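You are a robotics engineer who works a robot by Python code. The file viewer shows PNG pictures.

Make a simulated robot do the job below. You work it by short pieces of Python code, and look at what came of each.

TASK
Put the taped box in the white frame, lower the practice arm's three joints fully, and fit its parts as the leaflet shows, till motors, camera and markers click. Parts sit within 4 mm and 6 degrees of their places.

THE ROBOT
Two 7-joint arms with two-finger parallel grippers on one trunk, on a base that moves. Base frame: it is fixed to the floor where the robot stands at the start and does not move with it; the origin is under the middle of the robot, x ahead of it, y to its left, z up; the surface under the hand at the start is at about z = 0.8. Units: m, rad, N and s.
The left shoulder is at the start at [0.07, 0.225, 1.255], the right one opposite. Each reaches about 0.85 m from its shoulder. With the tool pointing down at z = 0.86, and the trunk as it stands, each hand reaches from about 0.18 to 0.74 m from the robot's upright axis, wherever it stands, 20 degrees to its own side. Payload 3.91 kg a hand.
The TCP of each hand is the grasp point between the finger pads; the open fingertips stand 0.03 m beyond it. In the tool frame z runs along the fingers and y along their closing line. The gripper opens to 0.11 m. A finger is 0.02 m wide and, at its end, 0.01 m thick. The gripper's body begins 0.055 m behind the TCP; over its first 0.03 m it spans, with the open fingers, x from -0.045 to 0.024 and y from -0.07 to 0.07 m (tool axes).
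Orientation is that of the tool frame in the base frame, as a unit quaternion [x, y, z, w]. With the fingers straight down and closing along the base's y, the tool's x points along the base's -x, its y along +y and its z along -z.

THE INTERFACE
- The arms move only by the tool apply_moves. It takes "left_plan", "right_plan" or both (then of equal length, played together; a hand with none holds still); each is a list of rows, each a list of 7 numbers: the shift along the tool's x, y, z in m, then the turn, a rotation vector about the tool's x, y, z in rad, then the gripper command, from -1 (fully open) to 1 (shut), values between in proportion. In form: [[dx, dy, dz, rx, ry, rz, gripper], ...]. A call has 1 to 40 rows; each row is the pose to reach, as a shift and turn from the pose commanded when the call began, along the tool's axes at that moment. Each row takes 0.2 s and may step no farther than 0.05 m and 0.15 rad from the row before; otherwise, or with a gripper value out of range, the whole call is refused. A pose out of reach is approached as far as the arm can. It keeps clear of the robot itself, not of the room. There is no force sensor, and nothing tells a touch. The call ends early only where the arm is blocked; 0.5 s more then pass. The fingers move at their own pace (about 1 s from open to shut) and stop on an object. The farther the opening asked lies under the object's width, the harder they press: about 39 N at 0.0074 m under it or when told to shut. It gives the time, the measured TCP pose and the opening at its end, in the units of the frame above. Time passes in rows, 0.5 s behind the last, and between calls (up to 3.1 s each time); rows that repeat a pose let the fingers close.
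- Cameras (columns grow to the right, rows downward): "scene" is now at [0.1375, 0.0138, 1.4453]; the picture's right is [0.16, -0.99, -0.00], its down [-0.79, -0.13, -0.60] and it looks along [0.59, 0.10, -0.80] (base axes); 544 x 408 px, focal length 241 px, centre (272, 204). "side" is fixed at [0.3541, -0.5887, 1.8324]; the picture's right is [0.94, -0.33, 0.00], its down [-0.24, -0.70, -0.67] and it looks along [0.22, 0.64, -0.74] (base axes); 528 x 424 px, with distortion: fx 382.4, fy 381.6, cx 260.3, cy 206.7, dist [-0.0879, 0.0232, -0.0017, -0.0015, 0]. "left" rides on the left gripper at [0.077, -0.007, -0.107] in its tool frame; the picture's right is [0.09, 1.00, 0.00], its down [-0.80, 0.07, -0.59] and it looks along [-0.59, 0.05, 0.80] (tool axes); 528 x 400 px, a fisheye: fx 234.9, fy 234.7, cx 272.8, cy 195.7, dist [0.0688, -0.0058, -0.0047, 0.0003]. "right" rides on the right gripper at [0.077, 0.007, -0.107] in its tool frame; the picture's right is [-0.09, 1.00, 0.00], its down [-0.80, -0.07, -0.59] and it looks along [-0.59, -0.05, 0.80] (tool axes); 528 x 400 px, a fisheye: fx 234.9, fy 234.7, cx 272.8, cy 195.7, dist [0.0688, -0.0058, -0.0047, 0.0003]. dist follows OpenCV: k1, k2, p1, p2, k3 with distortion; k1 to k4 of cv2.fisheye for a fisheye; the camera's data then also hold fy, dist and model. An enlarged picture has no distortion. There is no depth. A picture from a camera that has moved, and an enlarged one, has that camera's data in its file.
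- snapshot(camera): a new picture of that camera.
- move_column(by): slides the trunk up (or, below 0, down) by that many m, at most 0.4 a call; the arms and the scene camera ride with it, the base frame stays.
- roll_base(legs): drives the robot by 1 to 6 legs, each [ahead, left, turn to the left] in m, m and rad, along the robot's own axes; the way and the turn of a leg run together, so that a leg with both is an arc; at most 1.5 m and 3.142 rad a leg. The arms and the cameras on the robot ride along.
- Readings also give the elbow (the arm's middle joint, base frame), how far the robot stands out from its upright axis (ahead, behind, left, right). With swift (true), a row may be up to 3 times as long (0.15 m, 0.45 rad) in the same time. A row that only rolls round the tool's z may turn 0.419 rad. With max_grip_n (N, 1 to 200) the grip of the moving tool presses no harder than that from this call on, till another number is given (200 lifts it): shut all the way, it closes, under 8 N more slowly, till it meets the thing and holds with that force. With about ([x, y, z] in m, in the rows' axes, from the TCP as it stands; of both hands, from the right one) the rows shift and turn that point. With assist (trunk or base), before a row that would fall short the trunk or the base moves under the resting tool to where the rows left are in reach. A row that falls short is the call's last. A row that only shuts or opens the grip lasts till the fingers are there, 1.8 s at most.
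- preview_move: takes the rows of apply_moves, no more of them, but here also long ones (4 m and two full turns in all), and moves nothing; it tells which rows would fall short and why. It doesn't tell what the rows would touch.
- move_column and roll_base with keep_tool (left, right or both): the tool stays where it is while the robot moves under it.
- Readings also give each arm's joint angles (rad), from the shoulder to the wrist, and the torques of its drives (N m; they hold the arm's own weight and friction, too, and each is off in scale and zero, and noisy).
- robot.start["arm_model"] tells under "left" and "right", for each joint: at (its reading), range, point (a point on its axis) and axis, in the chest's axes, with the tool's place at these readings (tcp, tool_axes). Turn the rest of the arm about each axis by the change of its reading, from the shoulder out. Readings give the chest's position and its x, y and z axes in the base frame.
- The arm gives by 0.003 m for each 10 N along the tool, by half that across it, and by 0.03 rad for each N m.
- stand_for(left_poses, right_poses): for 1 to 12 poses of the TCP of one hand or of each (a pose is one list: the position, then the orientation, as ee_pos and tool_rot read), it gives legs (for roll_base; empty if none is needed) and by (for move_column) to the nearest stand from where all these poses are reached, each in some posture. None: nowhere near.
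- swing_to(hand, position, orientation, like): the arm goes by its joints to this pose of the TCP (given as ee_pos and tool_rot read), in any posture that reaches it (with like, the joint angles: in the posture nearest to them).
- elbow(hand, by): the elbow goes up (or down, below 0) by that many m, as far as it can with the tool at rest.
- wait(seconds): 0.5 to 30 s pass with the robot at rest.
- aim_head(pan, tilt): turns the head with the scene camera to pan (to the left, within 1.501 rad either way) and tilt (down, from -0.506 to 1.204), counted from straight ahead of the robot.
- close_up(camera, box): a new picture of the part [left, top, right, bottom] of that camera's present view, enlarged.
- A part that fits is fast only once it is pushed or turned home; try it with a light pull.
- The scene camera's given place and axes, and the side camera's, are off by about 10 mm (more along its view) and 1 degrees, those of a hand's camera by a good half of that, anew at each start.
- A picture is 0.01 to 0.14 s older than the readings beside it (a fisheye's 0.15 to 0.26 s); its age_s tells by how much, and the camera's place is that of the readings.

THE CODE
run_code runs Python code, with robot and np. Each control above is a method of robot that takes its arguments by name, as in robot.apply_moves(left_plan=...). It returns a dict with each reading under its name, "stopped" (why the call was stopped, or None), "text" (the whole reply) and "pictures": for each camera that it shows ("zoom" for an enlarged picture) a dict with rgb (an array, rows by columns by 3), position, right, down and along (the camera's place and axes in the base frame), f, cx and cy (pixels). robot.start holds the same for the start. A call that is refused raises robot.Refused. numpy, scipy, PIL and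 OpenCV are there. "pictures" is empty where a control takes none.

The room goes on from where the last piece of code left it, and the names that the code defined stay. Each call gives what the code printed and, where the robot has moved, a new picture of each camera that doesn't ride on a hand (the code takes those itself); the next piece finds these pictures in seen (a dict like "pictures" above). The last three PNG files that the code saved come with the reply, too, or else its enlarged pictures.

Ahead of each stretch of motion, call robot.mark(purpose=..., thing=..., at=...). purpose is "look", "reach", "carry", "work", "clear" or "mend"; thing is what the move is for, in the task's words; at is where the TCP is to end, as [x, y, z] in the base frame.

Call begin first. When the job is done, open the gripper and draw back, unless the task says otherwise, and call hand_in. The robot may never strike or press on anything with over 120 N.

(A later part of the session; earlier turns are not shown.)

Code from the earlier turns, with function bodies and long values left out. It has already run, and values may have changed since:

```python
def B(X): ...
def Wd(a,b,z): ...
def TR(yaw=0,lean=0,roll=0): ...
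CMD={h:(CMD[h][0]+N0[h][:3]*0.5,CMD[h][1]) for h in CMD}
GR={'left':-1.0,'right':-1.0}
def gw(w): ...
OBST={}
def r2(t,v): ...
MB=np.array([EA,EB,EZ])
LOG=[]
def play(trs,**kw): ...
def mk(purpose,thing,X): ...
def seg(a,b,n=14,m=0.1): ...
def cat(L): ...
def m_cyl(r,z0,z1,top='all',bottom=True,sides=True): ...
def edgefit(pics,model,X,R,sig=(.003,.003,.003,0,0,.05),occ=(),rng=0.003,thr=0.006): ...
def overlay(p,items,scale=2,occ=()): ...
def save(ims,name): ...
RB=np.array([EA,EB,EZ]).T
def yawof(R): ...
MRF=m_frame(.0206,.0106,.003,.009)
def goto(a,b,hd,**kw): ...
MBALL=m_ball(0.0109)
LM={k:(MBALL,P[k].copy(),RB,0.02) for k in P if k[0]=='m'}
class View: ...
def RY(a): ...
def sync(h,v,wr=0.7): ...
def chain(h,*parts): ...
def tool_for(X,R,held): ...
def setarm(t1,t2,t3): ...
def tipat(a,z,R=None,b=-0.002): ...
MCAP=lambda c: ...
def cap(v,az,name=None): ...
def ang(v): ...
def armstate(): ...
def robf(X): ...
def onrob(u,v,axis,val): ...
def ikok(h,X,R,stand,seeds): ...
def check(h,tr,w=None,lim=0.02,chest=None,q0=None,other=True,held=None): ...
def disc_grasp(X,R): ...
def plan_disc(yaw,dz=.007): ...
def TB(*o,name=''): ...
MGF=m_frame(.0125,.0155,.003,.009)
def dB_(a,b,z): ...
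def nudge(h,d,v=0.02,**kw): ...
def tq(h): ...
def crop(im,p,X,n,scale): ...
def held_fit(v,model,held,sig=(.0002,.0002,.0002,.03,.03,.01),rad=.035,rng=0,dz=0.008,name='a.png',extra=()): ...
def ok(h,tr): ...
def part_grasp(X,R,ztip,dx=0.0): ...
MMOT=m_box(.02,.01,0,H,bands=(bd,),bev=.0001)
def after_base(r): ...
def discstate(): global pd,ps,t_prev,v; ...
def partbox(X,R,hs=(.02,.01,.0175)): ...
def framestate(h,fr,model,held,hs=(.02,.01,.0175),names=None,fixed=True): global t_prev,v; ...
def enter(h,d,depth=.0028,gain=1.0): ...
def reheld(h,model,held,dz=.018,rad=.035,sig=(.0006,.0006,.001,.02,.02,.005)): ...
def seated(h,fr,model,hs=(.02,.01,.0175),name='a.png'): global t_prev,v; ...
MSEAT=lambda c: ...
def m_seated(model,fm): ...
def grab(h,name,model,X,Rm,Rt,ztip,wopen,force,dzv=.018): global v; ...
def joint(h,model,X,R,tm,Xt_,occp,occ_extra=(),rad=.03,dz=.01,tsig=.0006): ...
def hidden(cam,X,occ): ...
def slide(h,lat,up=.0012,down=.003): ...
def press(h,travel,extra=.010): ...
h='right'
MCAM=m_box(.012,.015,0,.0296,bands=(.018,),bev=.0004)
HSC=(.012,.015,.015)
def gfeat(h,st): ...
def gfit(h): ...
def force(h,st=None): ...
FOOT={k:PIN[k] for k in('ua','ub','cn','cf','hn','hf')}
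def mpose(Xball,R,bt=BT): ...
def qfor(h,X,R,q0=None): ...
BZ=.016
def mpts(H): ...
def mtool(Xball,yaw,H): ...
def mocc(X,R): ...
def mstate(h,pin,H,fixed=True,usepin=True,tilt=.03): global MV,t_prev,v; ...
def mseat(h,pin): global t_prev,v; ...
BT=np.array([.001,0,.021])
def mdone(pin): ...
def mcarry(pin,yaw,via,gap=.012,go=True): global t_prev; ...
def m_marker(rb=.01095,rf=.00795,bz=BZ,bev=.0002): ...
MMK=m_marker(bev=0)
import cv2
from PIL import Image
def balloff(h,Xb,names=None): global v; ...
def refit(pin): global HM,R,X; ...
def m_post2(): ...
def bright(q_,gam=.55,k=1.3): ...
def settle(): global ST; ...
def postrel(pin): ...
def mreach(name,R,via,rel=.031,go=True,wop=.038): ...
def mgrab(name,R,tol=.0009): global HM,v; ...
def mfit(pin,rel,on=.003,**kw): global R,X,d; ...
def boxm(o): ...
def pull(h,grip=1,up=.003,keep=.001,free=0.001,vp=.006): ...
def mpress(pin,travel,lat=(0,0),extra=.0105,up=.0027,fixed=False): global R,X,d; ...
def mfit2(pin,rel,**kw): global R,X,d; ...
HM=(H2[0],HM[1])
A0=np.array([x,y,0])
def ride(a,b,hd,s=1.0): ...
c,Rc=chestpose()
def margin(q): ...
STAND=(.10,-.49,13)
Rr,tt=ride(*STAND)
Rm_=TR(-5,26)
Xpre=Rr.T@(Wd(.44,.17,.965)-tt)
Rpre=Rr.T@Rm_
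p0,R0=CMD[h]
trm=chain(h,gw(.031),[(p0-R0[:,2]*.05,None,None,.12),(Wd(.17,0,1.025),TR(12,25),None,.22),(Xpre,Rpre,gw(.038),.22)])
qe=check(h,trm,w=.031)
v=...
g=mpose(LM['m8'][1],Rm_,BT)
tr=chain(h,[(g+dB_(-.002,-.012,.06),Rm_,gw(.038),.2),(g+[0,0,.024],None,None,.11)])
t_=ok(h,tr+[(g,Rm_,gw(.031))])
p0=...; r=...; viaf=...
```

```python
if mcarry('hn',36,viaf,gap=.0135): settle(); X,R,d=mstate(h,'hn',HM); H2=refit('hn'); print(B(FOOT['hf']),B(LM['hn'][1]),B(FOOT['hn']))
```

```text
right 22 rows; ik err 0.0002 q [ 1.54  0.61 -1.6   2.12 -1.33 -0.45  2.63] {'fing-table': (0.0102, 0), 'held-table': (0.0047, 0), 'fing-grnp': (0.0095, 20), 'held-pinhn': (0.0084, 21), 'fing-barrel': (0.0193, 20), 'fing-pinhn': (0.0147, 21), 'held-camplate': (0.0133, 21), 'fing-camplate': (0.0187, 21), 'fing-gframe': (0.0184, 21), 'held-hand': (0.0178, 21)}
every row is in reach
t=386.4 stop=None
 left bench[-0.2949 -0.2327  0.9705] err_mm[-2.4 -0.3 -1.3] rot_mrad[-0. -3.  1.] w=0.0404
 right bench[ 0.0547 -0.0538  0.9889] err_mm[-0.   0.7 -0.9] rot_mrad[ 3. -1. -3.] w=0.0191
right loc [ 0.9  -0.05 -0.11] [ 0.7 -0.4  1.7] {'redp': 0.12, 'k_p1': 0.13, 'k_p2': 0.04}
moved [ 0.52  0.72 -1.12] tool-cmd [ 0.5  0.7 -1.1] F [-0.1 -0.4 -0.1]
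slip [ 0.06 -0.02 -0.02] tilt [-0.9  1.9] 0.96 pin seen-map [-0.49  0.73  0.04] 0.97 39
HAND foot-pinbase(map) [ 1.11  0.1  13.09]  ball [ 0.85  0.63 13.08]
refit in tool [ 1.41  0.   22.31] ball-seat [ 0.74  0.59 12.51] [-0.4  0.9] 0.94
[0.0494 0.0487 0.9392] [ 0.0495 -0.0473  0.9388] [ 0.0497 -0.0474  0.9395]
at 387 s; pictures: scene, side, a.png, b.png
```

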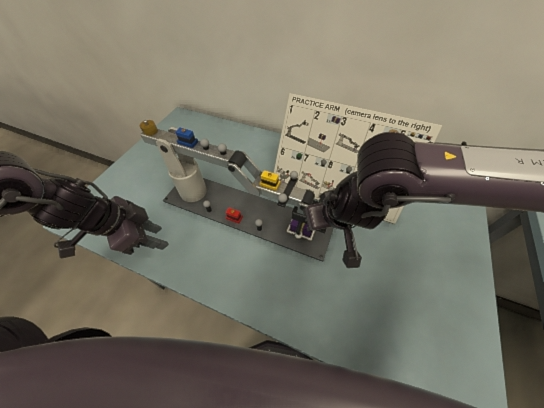

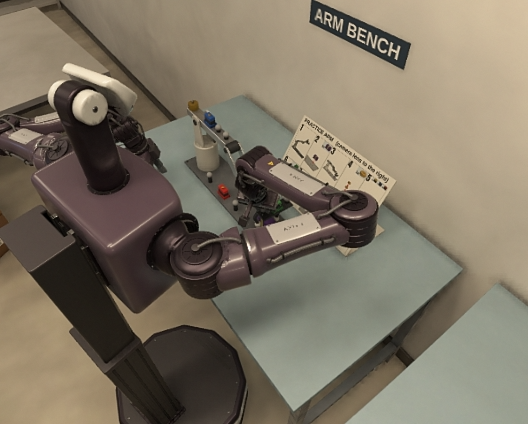

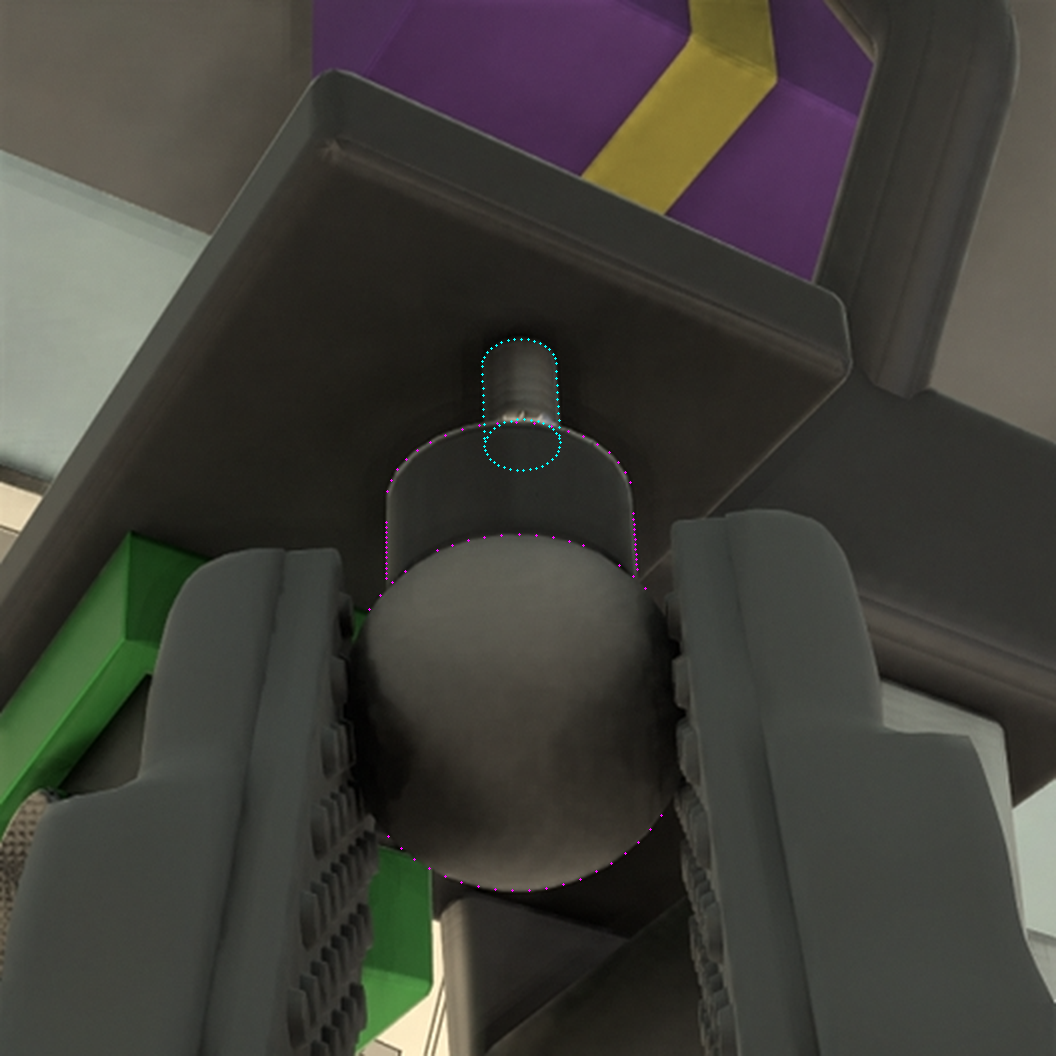

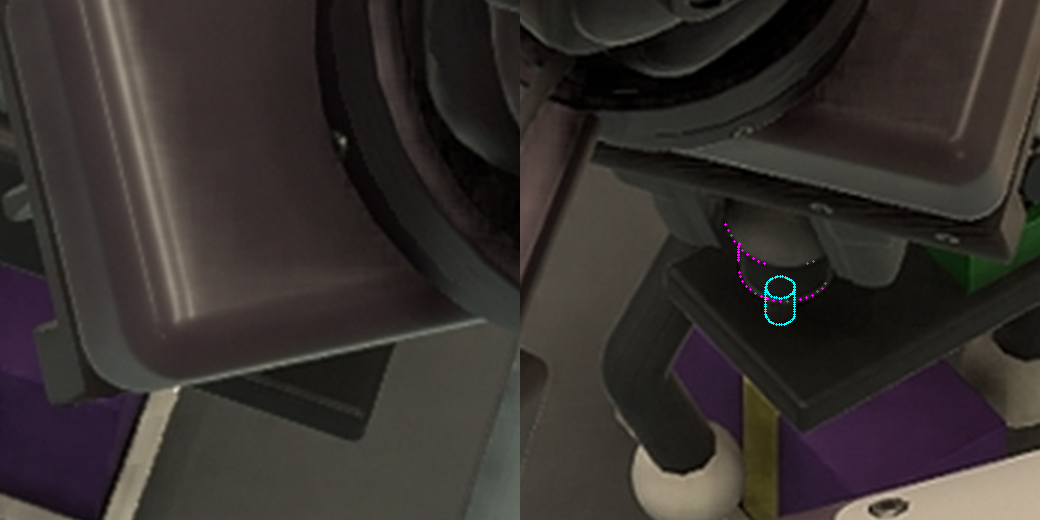

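```python
HM=(H2[0],HM[1]); t,Rt=v.tool(); MV['X']=t+Rt@HM[0]; FOOT['hn']=Wd(.0495,-.0473,.9393)
mfit2('hn',(.001,.0003,.0127),up=.003)
```

```text
t=388.2 stop=None
 left bench[-0.2949 -0.2327  0.9705] err_mm[-2.4 -0.3 -1.3] rot_mrad[-0. -3.  1.] w=0.0404
 right bench[ 0.0543 -0.0539  0.9854] err_mm[ 0.5  0.9 -0.5] rot_mrad[-0. -3. -3.] w=0.0191
right loc [ 1.22  0.24 -0.23] [ 0.9 -1.6  0.9] {'redp': 0.2, 'k_p1': 0.15, 'k_p2': 0.02}
moved [-0.49 -0.98 -3.84] tool-cmd [ 1.   0.  -1.1] F [-1.2  1.  -0.9]
slip [-0.03 -0.02  0.08] tilt [-1.1  2. ] 0.99 pin seen-map [0. 0. 0.] 0 0
HAND foot-pinbase(map) [ 0.74 -1.11  9.46]  ball [ 0.44 -0.56  9.45]
rel now [ 0.48 -0.71  8.94]
t=390.2 stop=None
 left bench[-0.2949 -0.2329  0.9705] err_mm[-2.3 -0.4 -1.3] rot_mrad[-0. -3.  1.] w=0.0404
 right bench[ 0.0554 -0.0539  0.9808] err_mm[ 2.1  0.3 -0.7] rot_mrad[-1. -1. -2.] w=0.0191
F [-1.5  1.7 -2.1]
t=391.9 stop=None
 left bench[-0.294  -0.2339  0.9708] err_mm[-1.5 -1.5 -1. ] rot_mrad[ 1. -1. -0.] w=0.0404
 right bench[ 0.0551 -0.054   0.9764] err_mm[ 2.2 -0.4  9.9] rot_mrad[13.  3. -4.] w=0.0191
right loc [ 0.58 -0.22 -0.11] [ 0.6 -0.4  0.8] {'redp': 0.17, 'k_p1': 0.12, 'k_p2': 0.05}
moved [-0.16 -0.01 -8.74] tool-cmd [ 1.7 -1.2  9.6] F [ -4.3   5.1 -25.2]
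slip [-0.03  0.04  0.08] tilt [-0.8  1.1] 0.91 pin seen-map [0. 0. 0.] 0 0
HAND foot-pinbase(map) [ 0.4  -0.57  0.82]  ball [ 0.17 -0.28  0.82]
dz 0.32 free -0.5
t=393.1 stop=None
 left bench[-0.2943 -0.233   0.9715] err_mm[-1.8 -0.6 -0.3] rot_mrad[ 1. -1. -0.] w=0.0404
 right bench[ 0.055  -0.0537  0.9765] err_mm[1.1 0.6 0.7] rot_mrad[ 1. -1. -4.] w=0.0191
t=395.8 stop=None
 left bench[-0.2946 -0.2329  0.9712] err_mm[-2.1 -0.5 -0.6] rot_mrad[ 1. -1. -0.] w=0.0404
 right bench[ 0.0536 -0.0547  0.9793] err_mm[-0.3 -0.3 -0.3] rot_mrad[ 2. -2.  3.] w=0.0208
hand moved [-0.37  0.56  2.41] tool-cmd [ 0.3  0.1 -1.1] F [0.5 1.6 2.4] w 0.021
marker moved [-0.09 -0.05  0.26] ball-seat [ 0.08 -0.33  1.08] 0.94 in tool [ 2.58  0.1  23.93]
at 396 s; pictures: scene, side, a.png
```

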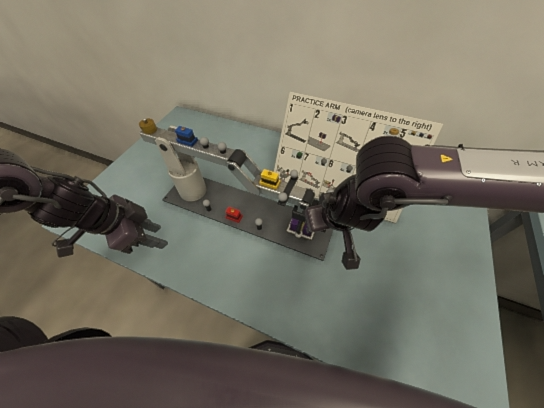

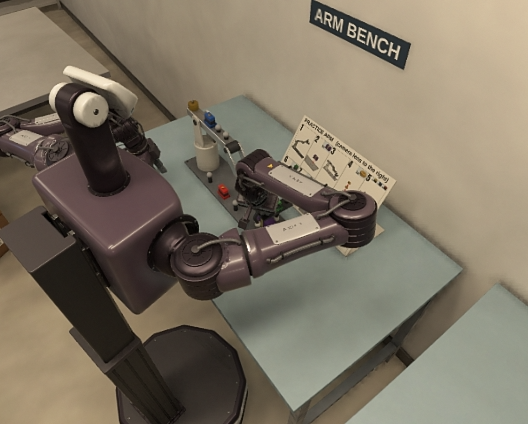

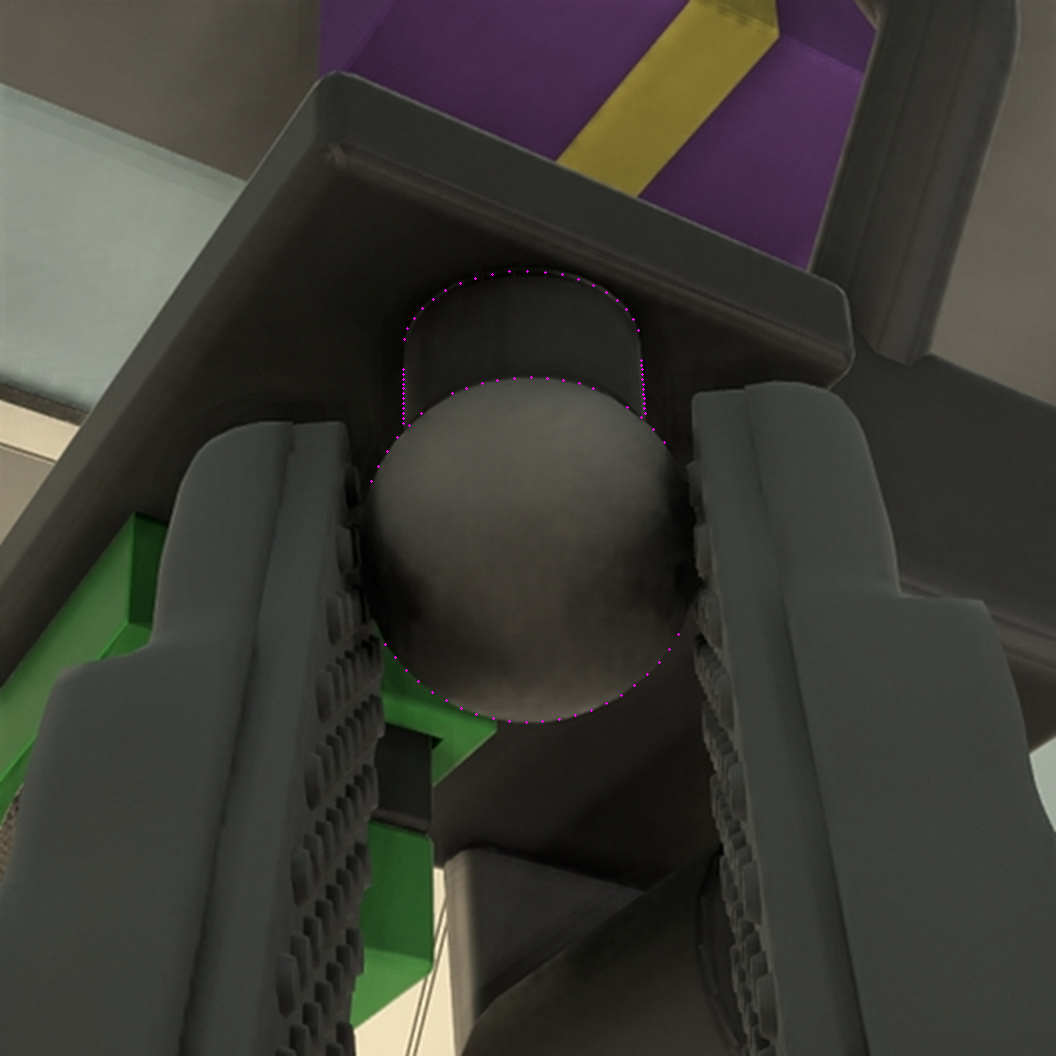

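```python
p_press=MV['p']; p_now=v.at(LM['hn'][1]+[0,0,.016],.03)
def m_plate(c):
    L=[seg([-.018,0,0],[.018,0,0],40),seg([.0195,.003,-.006],[.0195,.025,-.006],24),seg([-.017,0,-.006],[.017,0,-.006],40)]
    return cat(L[1:])
oc=v.occ()
Xpl=Wd(.0497,-.0590,.9395)
Xa,_,i=edgefit(p_now,m_plate,Xpl,RB,sig=(.002,.002,.00005,0,0,0),occ=oc,rng=.003); print('plate',B(Xa),i['inl'],i['n'])
for nm,pp in(('press',p_press),('now',p_now)):
    P_,_,i=edgefit(pp,m_plate,Xa,RB,sig=(.0003,.00002,.001,0,0,0),occ=oc,rng=0)
    Xs=MV['X']; M_,_,j=edgefit(pp,MMK,Xs,MV['R'],sig=(.0003,.00002,.001,0,0,0),occ=oc,rng=0)
    print(nm,'plate',(MB@(P_-Xa)*1000).round(2),i['inl'],'marker',(MB@(M_-Xs)*1000).round(2),j['inl'],'marker-plate',(MB@(M_-Xs-P_+Xa)*1000).round(2))
save([crop(overlay(bright(pp,.6,1.2),[(m_plate,Xa,RB)],3),pp,LM['hn'][1]+dB_(.003,-.005,0),270,3) for pp in(p_press,p_now)],'a.png')
```

```text
plate [ 0.0501 -0.058   0.9395] 1.0 64
press plate [ 0.05  0.16 -0.39] 1.0 marker [-0.   -0.    0.01] 0.92 marker-plate [-0.05 -0.16  0.4 ]
now plate [0. 0. 0.] 1.0 marker [-0.04 -0.14  0.32] 0.94 marker-plate [-0.04 -0.14  0.32]
at 396 s; pictures: a.png
```

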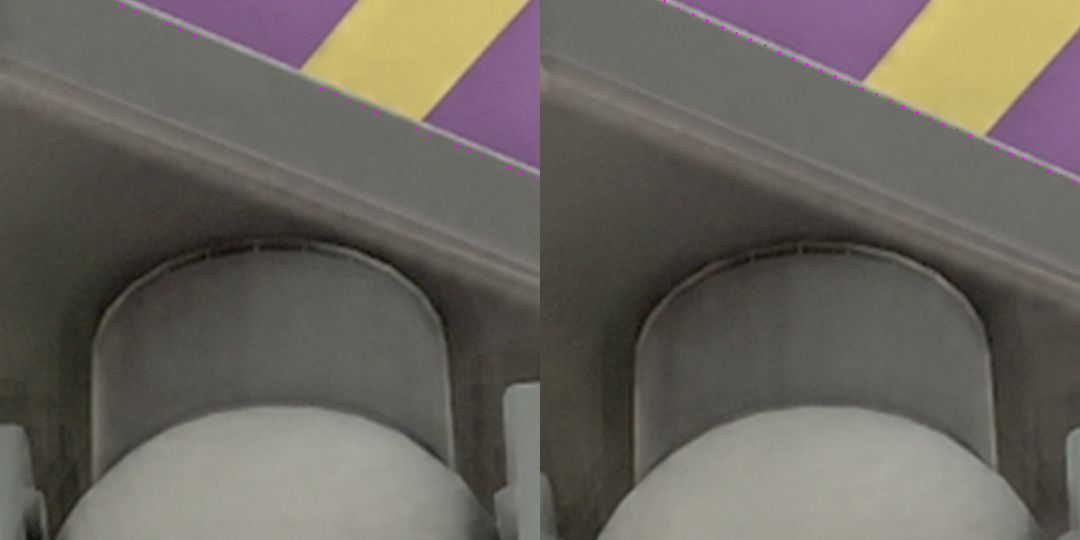

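```python
FOOT['hn']=Wd(.0495,-.0473,.9394); mdone('hn'); OBST.pop('pinhn')
p0,R0=CMD[h]; Xend=Wd(.24,-.13,1.03)
trm=chain(h,gw(.031),[(p0-R0[:,2]*.05,None,None,.12),(p0-R0[:,2]*.05+dB_(.04,-.02,.005),None,None,.2),(Xend,TR(25,22),-1.0,.2)])
check(h,trm,w=.031); t_=ok(h,trm); print(t_)
if t_.startswith('every'):
    mk('clear','marker',Xend); play({h:trm[:1]},max_grip_n=20); play({h:trm[1:]}); settle()
    vs=View('scene').loc(); sd=View('side')
    save(sd.at(Wd(-.19,0,.94),.33)['rgb'],'a.png') if False else None
    Image.fromarray(cv2.resize(vs.at(Wd(-.19,0,.95),.31)['rgb'],None,fx=2,fy=2,interpolation=cv2.INTER_CUBIC)).save('a.png')
    Image.fromarray(cv2.resize(sd.at(Wd(-.17,0,.94),.28)['rgb'],None,fx=2,fy=2,interpolation=cv2.INTER_CUBIC)).save('b.png')
```

```text
right 11 rows; ik err 0.0383 q [ 1.56  1.27 -1.44  2.51 -1.47 -0.17  2.6 ] {'fing-hand': (0.0154, 0), 'fing-camplate': (0.0085, 0), 'fing-grnp': (0.0061, 0), 'fing-barrel': (0.0187, 0), 'fing-gframe': (0.0081, 0), 'fing-k_hn': (0.0011, 0)}
right hand would fall short: row 8, 9, 10, 11 (row 8: joint 4, 5 at its end (1 is at the shoulder); short by 0.028 m and 0.035 rad; the last pose is in reach with the trunk moved by 0.1 m; with assist the robot looks for a place from which the rows are in reach)
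at 396 s; pictures: scene, side
```

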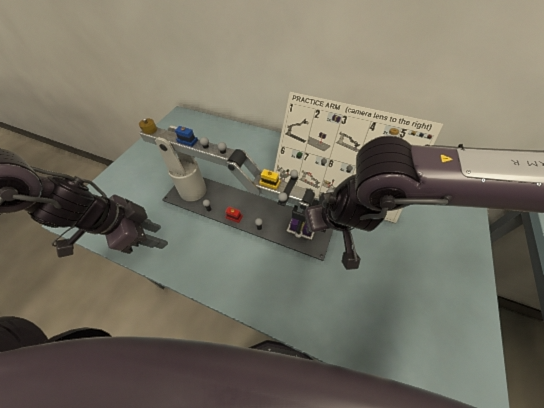

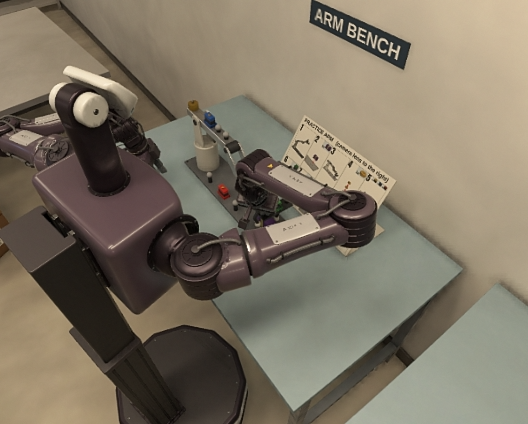

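```python
Xend=Wd(.31,-.05,1.0)
trm=chain(h,gw(.031),[(p0-R0[:,2]*.048,None,None,.12),(p0-R0[:,2]*.048+dB_(.05,0,0),None,None,.2),(Xend,TR(42,16),-1.0,.2)])
check(h,trm,w=.031); t_=ok(h,trm); print(t_)
if t_.startswith('every'):
    mk('clear','marker',Xend); play({h:trm[:1]},max_grip_n=20); play({h:trm[1:]}); settle()
    vs=View('scene').loc(); sd=View('side')
    Image.fromarray(cv2.resize(vs.at(Wd(-.19,0,.95),.26)['rgb'],None,fx=2,fy=2,interpolation=cv2.INTER_CUBIC)).save('a.png')
    Image.fromarray(cv2.resize(sd.at(Wd(-.17,0,.94),.26)['rgb'],None,fx=2,fy=2,interpolation=cv2.INTER_CUBIC)).save('b.png')
```

```text
right 12 rows; ik err 0.0002 q [ 1.79  1.52 -1.78  2.28 -1.3  -0.06  1.83] {'fing-hand': (0.0154, 0), 'fing-camplate': (0.0085, 0), 'fing-grnp': (0.0061, 0), 'fing-barrel': (0.0187, 0), 'fing-gframe': (0.0081, 0), 'fing-k_hn': (0.0011, 0)}
every row is in reach
t=397.3 stop=None
 left bench[-0.2943 -0.2326  0.9711] err_mm[-1.8 -0.2 -0.7] rot_mrad[ 1. -1. -0.] w=0.0404
 right bench[ 0.0552 -0.054   0.9808] err_mm[1.3 0.3 1.2] rot_mrad[ 4. -3. -0.] w=0.0308
t=400.4 stop=None
 left bench[-0.2929 -0.2325  0.9703] err_mm[-0.4 -0.1 -1.5] rot_mrad[ 1. -1. -2.] w=0.0404
 right bench[ 0.3094 -0.0507  1.    ] err_mm[-0.6 -0.7  0. ] rot_mrad[ 2. -2. -3.] w=0.1097
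scene loc [ 0.33 -0.   -0.71] [-0.   0.1  0.5] {'D1p': 0.27, 'redp': 0.06, 'bluep': 0.16, 'yelp': 0.08, 'grnp': 0.05, 'k_ua': 0.15, 'k_p1': 0.18, 'k_p2': 0.14, 'k_ub': 0.26, 'k_cf': 0.14, 'k_cn': 0.02, 'k_hf': 0.11, 'k_hn': 0.1}
at 401 s; pictures: scene, side, a.png, b.png
```

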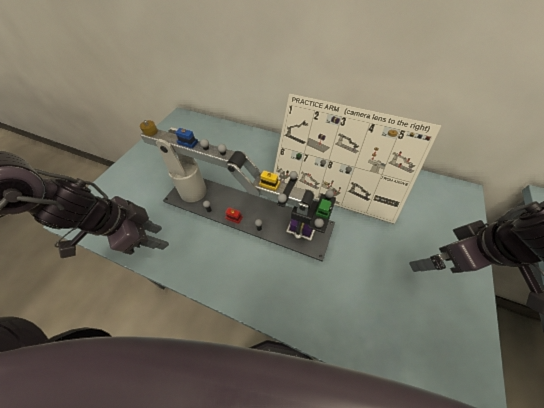

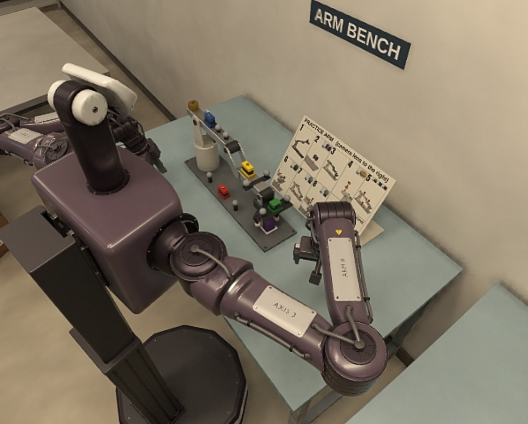

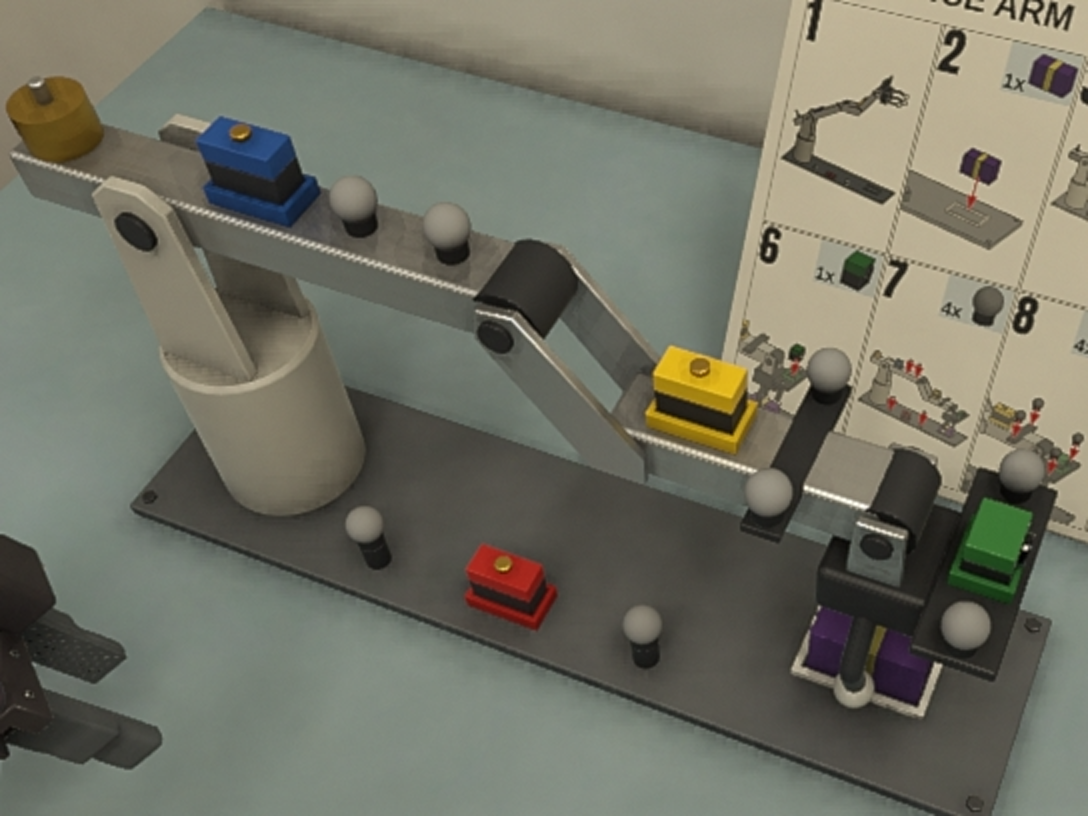

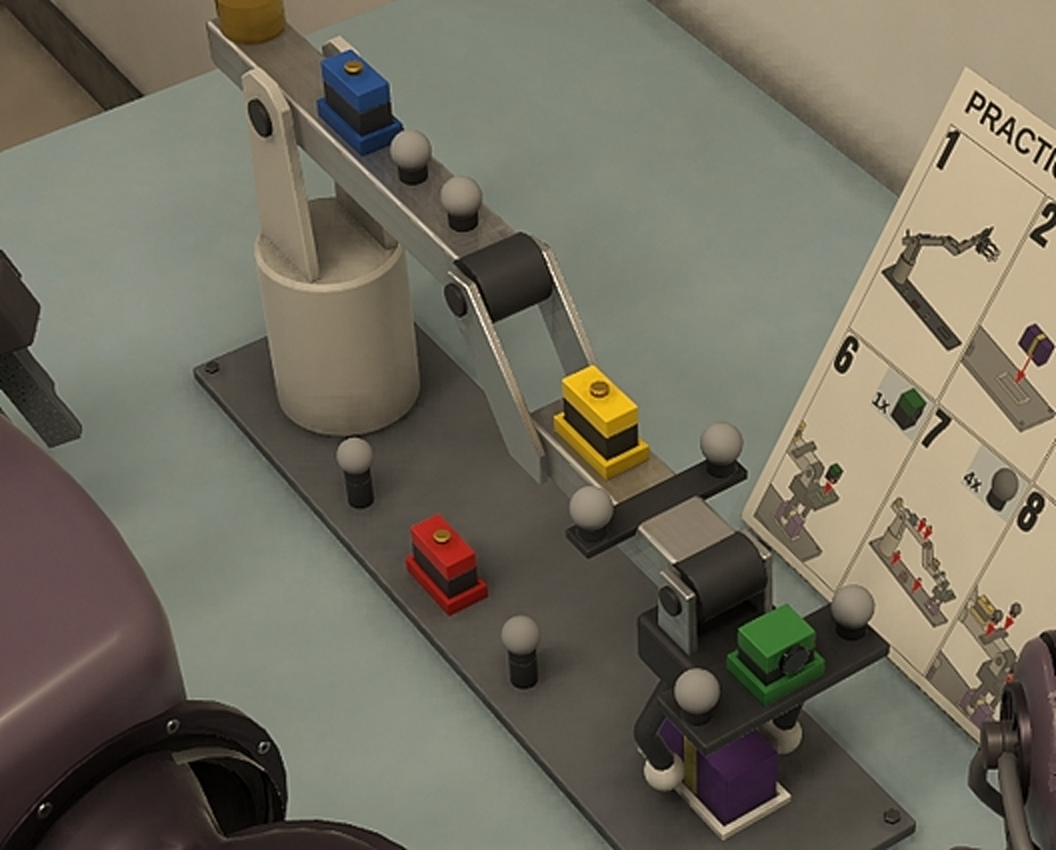

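```python
for n,(m,Xn,Rn,rad) in LM.items():
    ps_=[w.at(Xn+[0,0,.01 if n[0]!='k' else 0],max(rad,.025)) for w in(vs,sd)]
    mm=MBALL if n.startswith('k_') else m
    Xe,_,i=edgefit(ps_,mm,Xn,Rn,sig=(.003,.003,.003,0,0,.02 if n[0]!='k' else 0),rng=.002); print(n,(MB@(Xe-Xn)*1000).round(1),i['inl'])
print('elbow',cap(vs,(-.1896,1.029)),'wrist',cap(vs,(0,.9656)))
def up(p_,k=1): return cv2.resize(p_['rgb'],(int(528*k),int(408*k)),interpolation=cv2.INTER_CUBIC)
Image.fromarray(np.vstack([np.hstack([up(vs.at(Wd(-.45,0,1.06),.04)),up(sd.at(Wd(-.45,0,1.06),.04))]),np.hstack([up(vs.at(Wd(0,0,.83),.06)),up(sd.at(Wd(0,0,.83),.06))])])).save('a.png')
Image.fromarray(up(vs.at(Wd(.05,.21,.935),.185),2)).save('b.png')
Image.fromarray(up(vs.at(Wd(.175,.175,.875),.085),2)).save('c.png')
```

```text
D1p [-1.1  0.6 -1. ] 0.97
redp [-0.2  0.  -0.2] 0.98
bluep [-0.3  0.1 -0.3] 0.94
yelp [-0.2  0.3 -0.4] 0.99
grnp [-0.   0.1 -0.1] 0.95
k_ua [-0.3  0.2  0. ] 0.88
k_p1 [-0.4  0.6 -0.4] 0.98
k_p2 [-0.2 -0.  -0. ] 0.91
k_ub [-0.3  0.6 -0.2] 0.95
k_cf [-0.2  0.5 -0.3] 0.97
k_cn [-0.1  0.1  0.1] 0.91
k_hf [ 0.1 -0.1  0.2] 0.96
k_hn [ 0.1 -0.1  0.1] 1.0
elbow (array([-0.1897,  1.029 ]), 0.75) wrist (array([-0.0003,  0.9659]), 0.75)
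at 401 s; pictures: a.png, b.png, c.png
```

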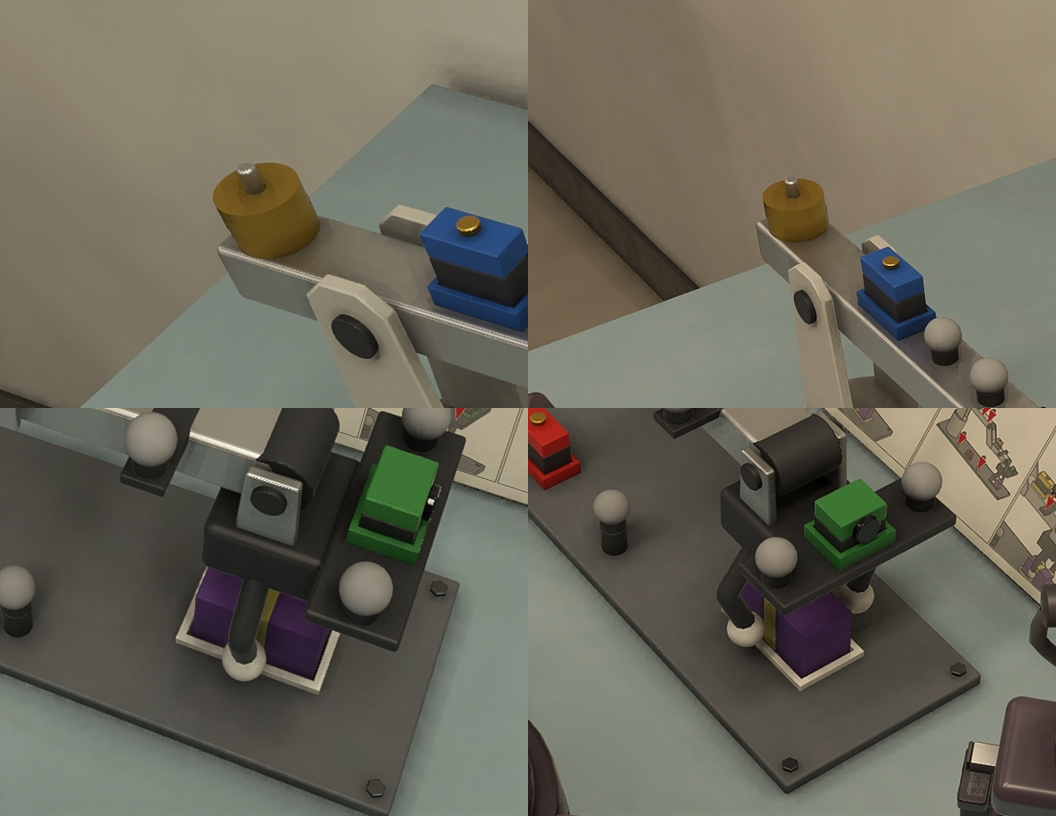

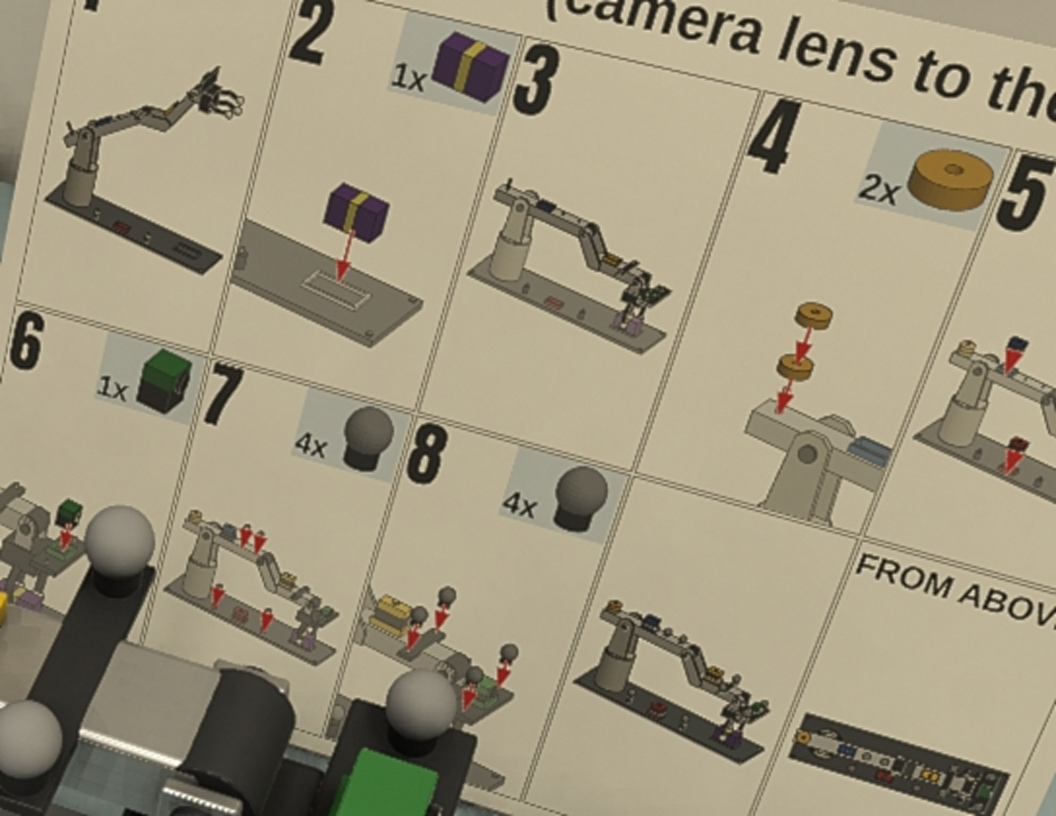

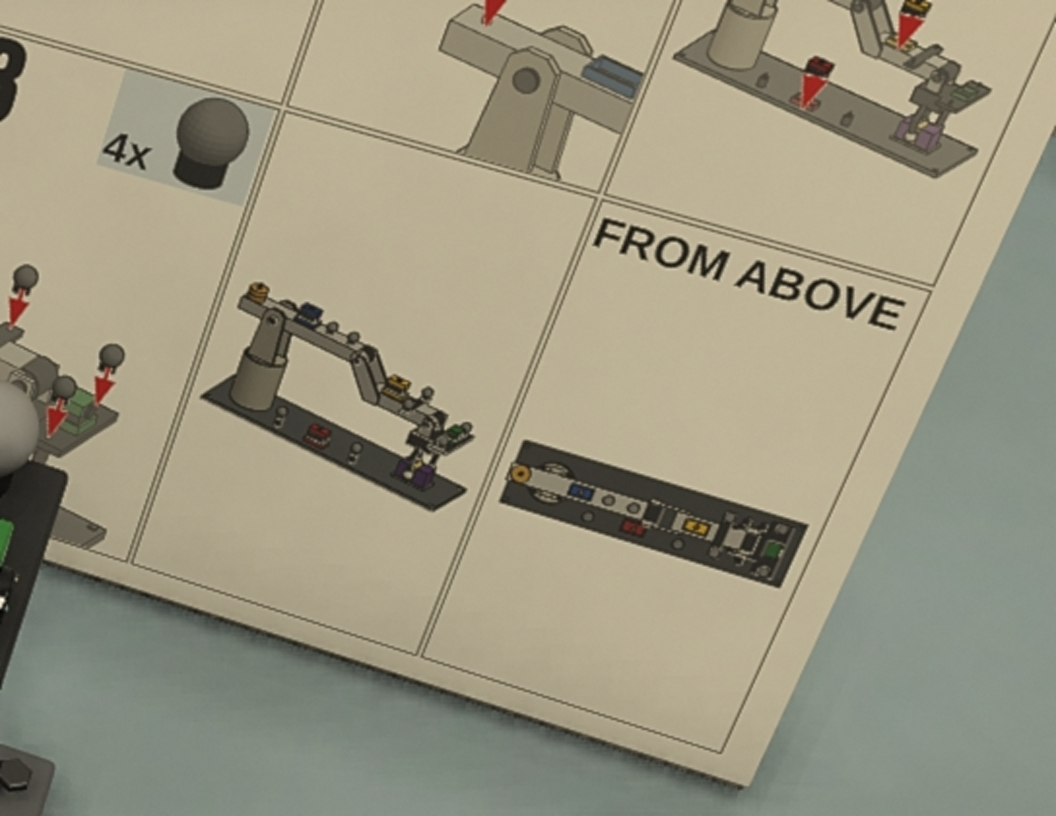

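```python
print([(round(s['clock'],1),list(s.get('pictures',{}))) for s in LOG if 189<s['clock']<195])
vl=View('left').loc(); vr=View('right').loc()
cams=dict(scene=vs,side=sd,left=vl,right=vr)
def walls_(Xf,hs): return [(Xf+dB_(0,s*(hs[1]+.002),-.0045),np.array([hs[0]+.0035,.0015,.0045]),RB) for s in(1,-1)]+[(Xf+dB_(s*(hs[0]+.002),0,-.0045),np.array([.0015,hs[1]+.0035,.0045]),RB) for s in(1,-1)]
def solve(A,b): return np.linalg.lstsq(np.vstack(A),np.concatenate(b),rcond=None)[0]
for n,fm,mm,hs in(('redp',MRF,MMOT,(.02,.01,.0175)),('bluep',MRF,MMOT,(.02,.01,.0175)),('yelp',MRF,MMOT,(.02,.01,.0175)),('grnp',MGF,MCAM,HSC)):
    X0=LM[n][1]; Xf=X0+[0,0,.009]; out=[]
    for cn_,w in cams.items():
        if not w.sees(X0): continue
        try:
            q_=w.at(X0+[0,0,.015],.033); oc=list(w.occ())
            Xg,Rg,j=edgefit(q_,fm,Xf,RB,sig=(.001,.001,.00005,0,0,.002),occ=oc+[partbox(X0,RB,hs)],rng=.0015)
            Xm,Rm,i=edgefit(q_,mm,Xg-[0,0,.009],RB,sig=(.001,.001,.00005,0,0,.02),occ=oc+walls_(Xg,hs),rng=0)
            if min(i['inl'],j['inl'])>.8: out.append((cn_,(MB@(Xm-Xg)*1000)[:2].round(2).tolist(),round(yawof(Rm)-yawof(Rg),2)))
        except Exception as e: pass
    print(n,out)
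MPS=m_cyl(.008,-.019,-.002,top=None,bottom=False)
for n in('p1','p2'):
    X0=FOOT[n]; out=[]
    for cn_,w in cams.items():
        if not w.sees(X0): continue
        try:
            q_=w.at(X0+[0,0,.004],.026); oc=list(w.occ()); u=X0-w.P[0]; u[2]=0; u/=np.linalg.norm(u); e=np.cross(u,[0,0,1])
            Xb,_,i=edgefit(q_,MBALL,X0+[0,0,BZ],RB,sig=(.001,.001,.001,0,0,0),occ=oc,rng=.0015)
            Xg,_,j=edgefit(q_,MPS,Xb-[0,0,BZ],RB,sig=(.001,.001,.00005,0,0,0),occ=oc+[(Xb,np.full(3,.0085),RB)],rng=0)
            if min(i['inl'],j['inl'])>.75: out.append((cn_,round(float((Xb-Xg)@e*1000),2),(MB@e)[:2].round(1).tolist()))
        except Exception as e_: pass
    print(n,'ball-post across the view',out)
Image.fromarray(np.vstack([np.hstack([up(vs.at(LM['yelp'][1]+[0,0,.015],.03)),up(sd.at(LM['yelp'][1]+[0,0,.015],.03))]),np.hstack([up(vl.at(FOOT['p1'],.03)),up(vl.at(FOOT['p2'],.03))])])).save('a.png')
```

```text
[(190.0, []), (191.0, []), (194.5, [])]
left loc [-0.6   0.07 -0.38] [-0.9 -1.2 -1. ] {'D1p': 0.06, 'redp': 0.11, 'k_p1': 0.14, 'k_p2': 0.09}
right loc [0. 0. 0.] [0. 0. 0.] {}
redp [('scene', [0.2, -0.05], -0.01), ('side', [0.04, -0.1], -0.81), ('left', [-0.25, 0.31], -0.17)]
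bluep [('scene', [0.09, 0.07], -0.21)]
yelp [('scene', [0.2, -0.13], 0.29), ('side', [0.14, -0.17], -0.65)]
grnp [('scene', [0.4, -0.3], 0.11), ('side', [0.19, -0.26], -0.43)]
p1 ball-post across the view [('scene', -0.18, [0.7, 0.8]), ('side', -0.11, [0.4, 0.9]), ('left', 0.06, [1.0, -0.2])]
p2 ball-post across the view [('scene', -0.07, [0.9, 0.5]), ('side', -0.1, [0.5, 0.9])]
at 401 s; pictures: a.png
```

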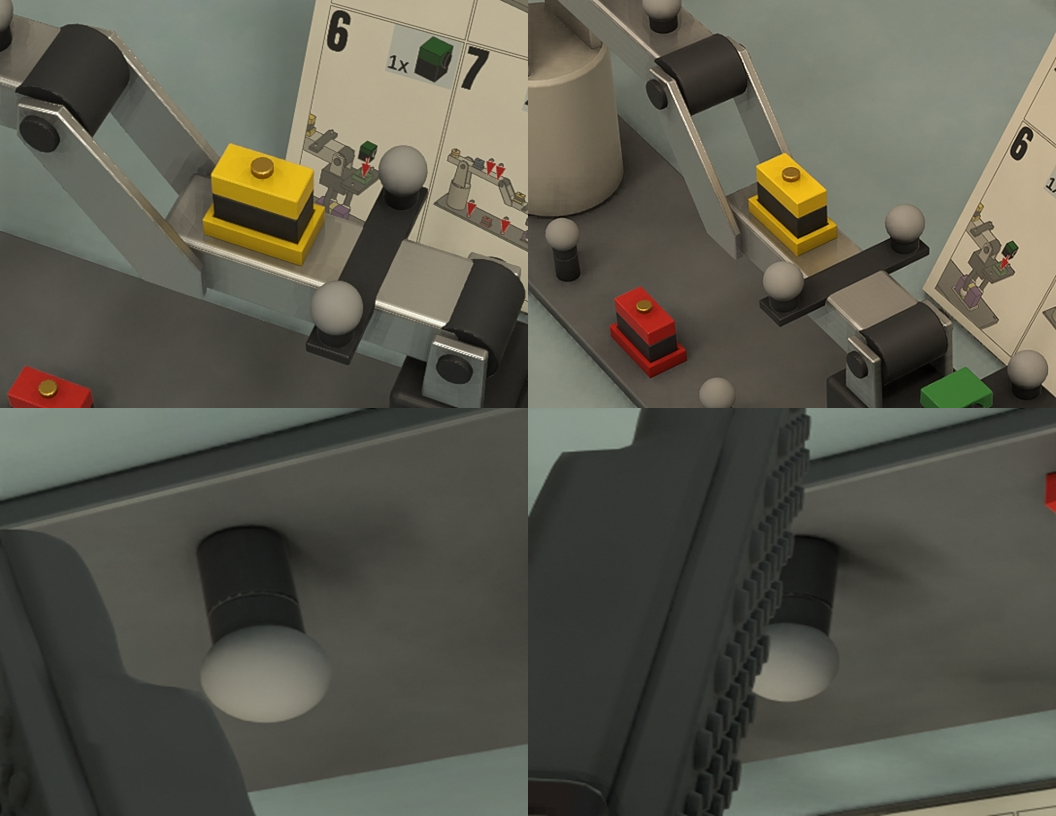

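Request:
hand_in()

```text
Handed in.
```

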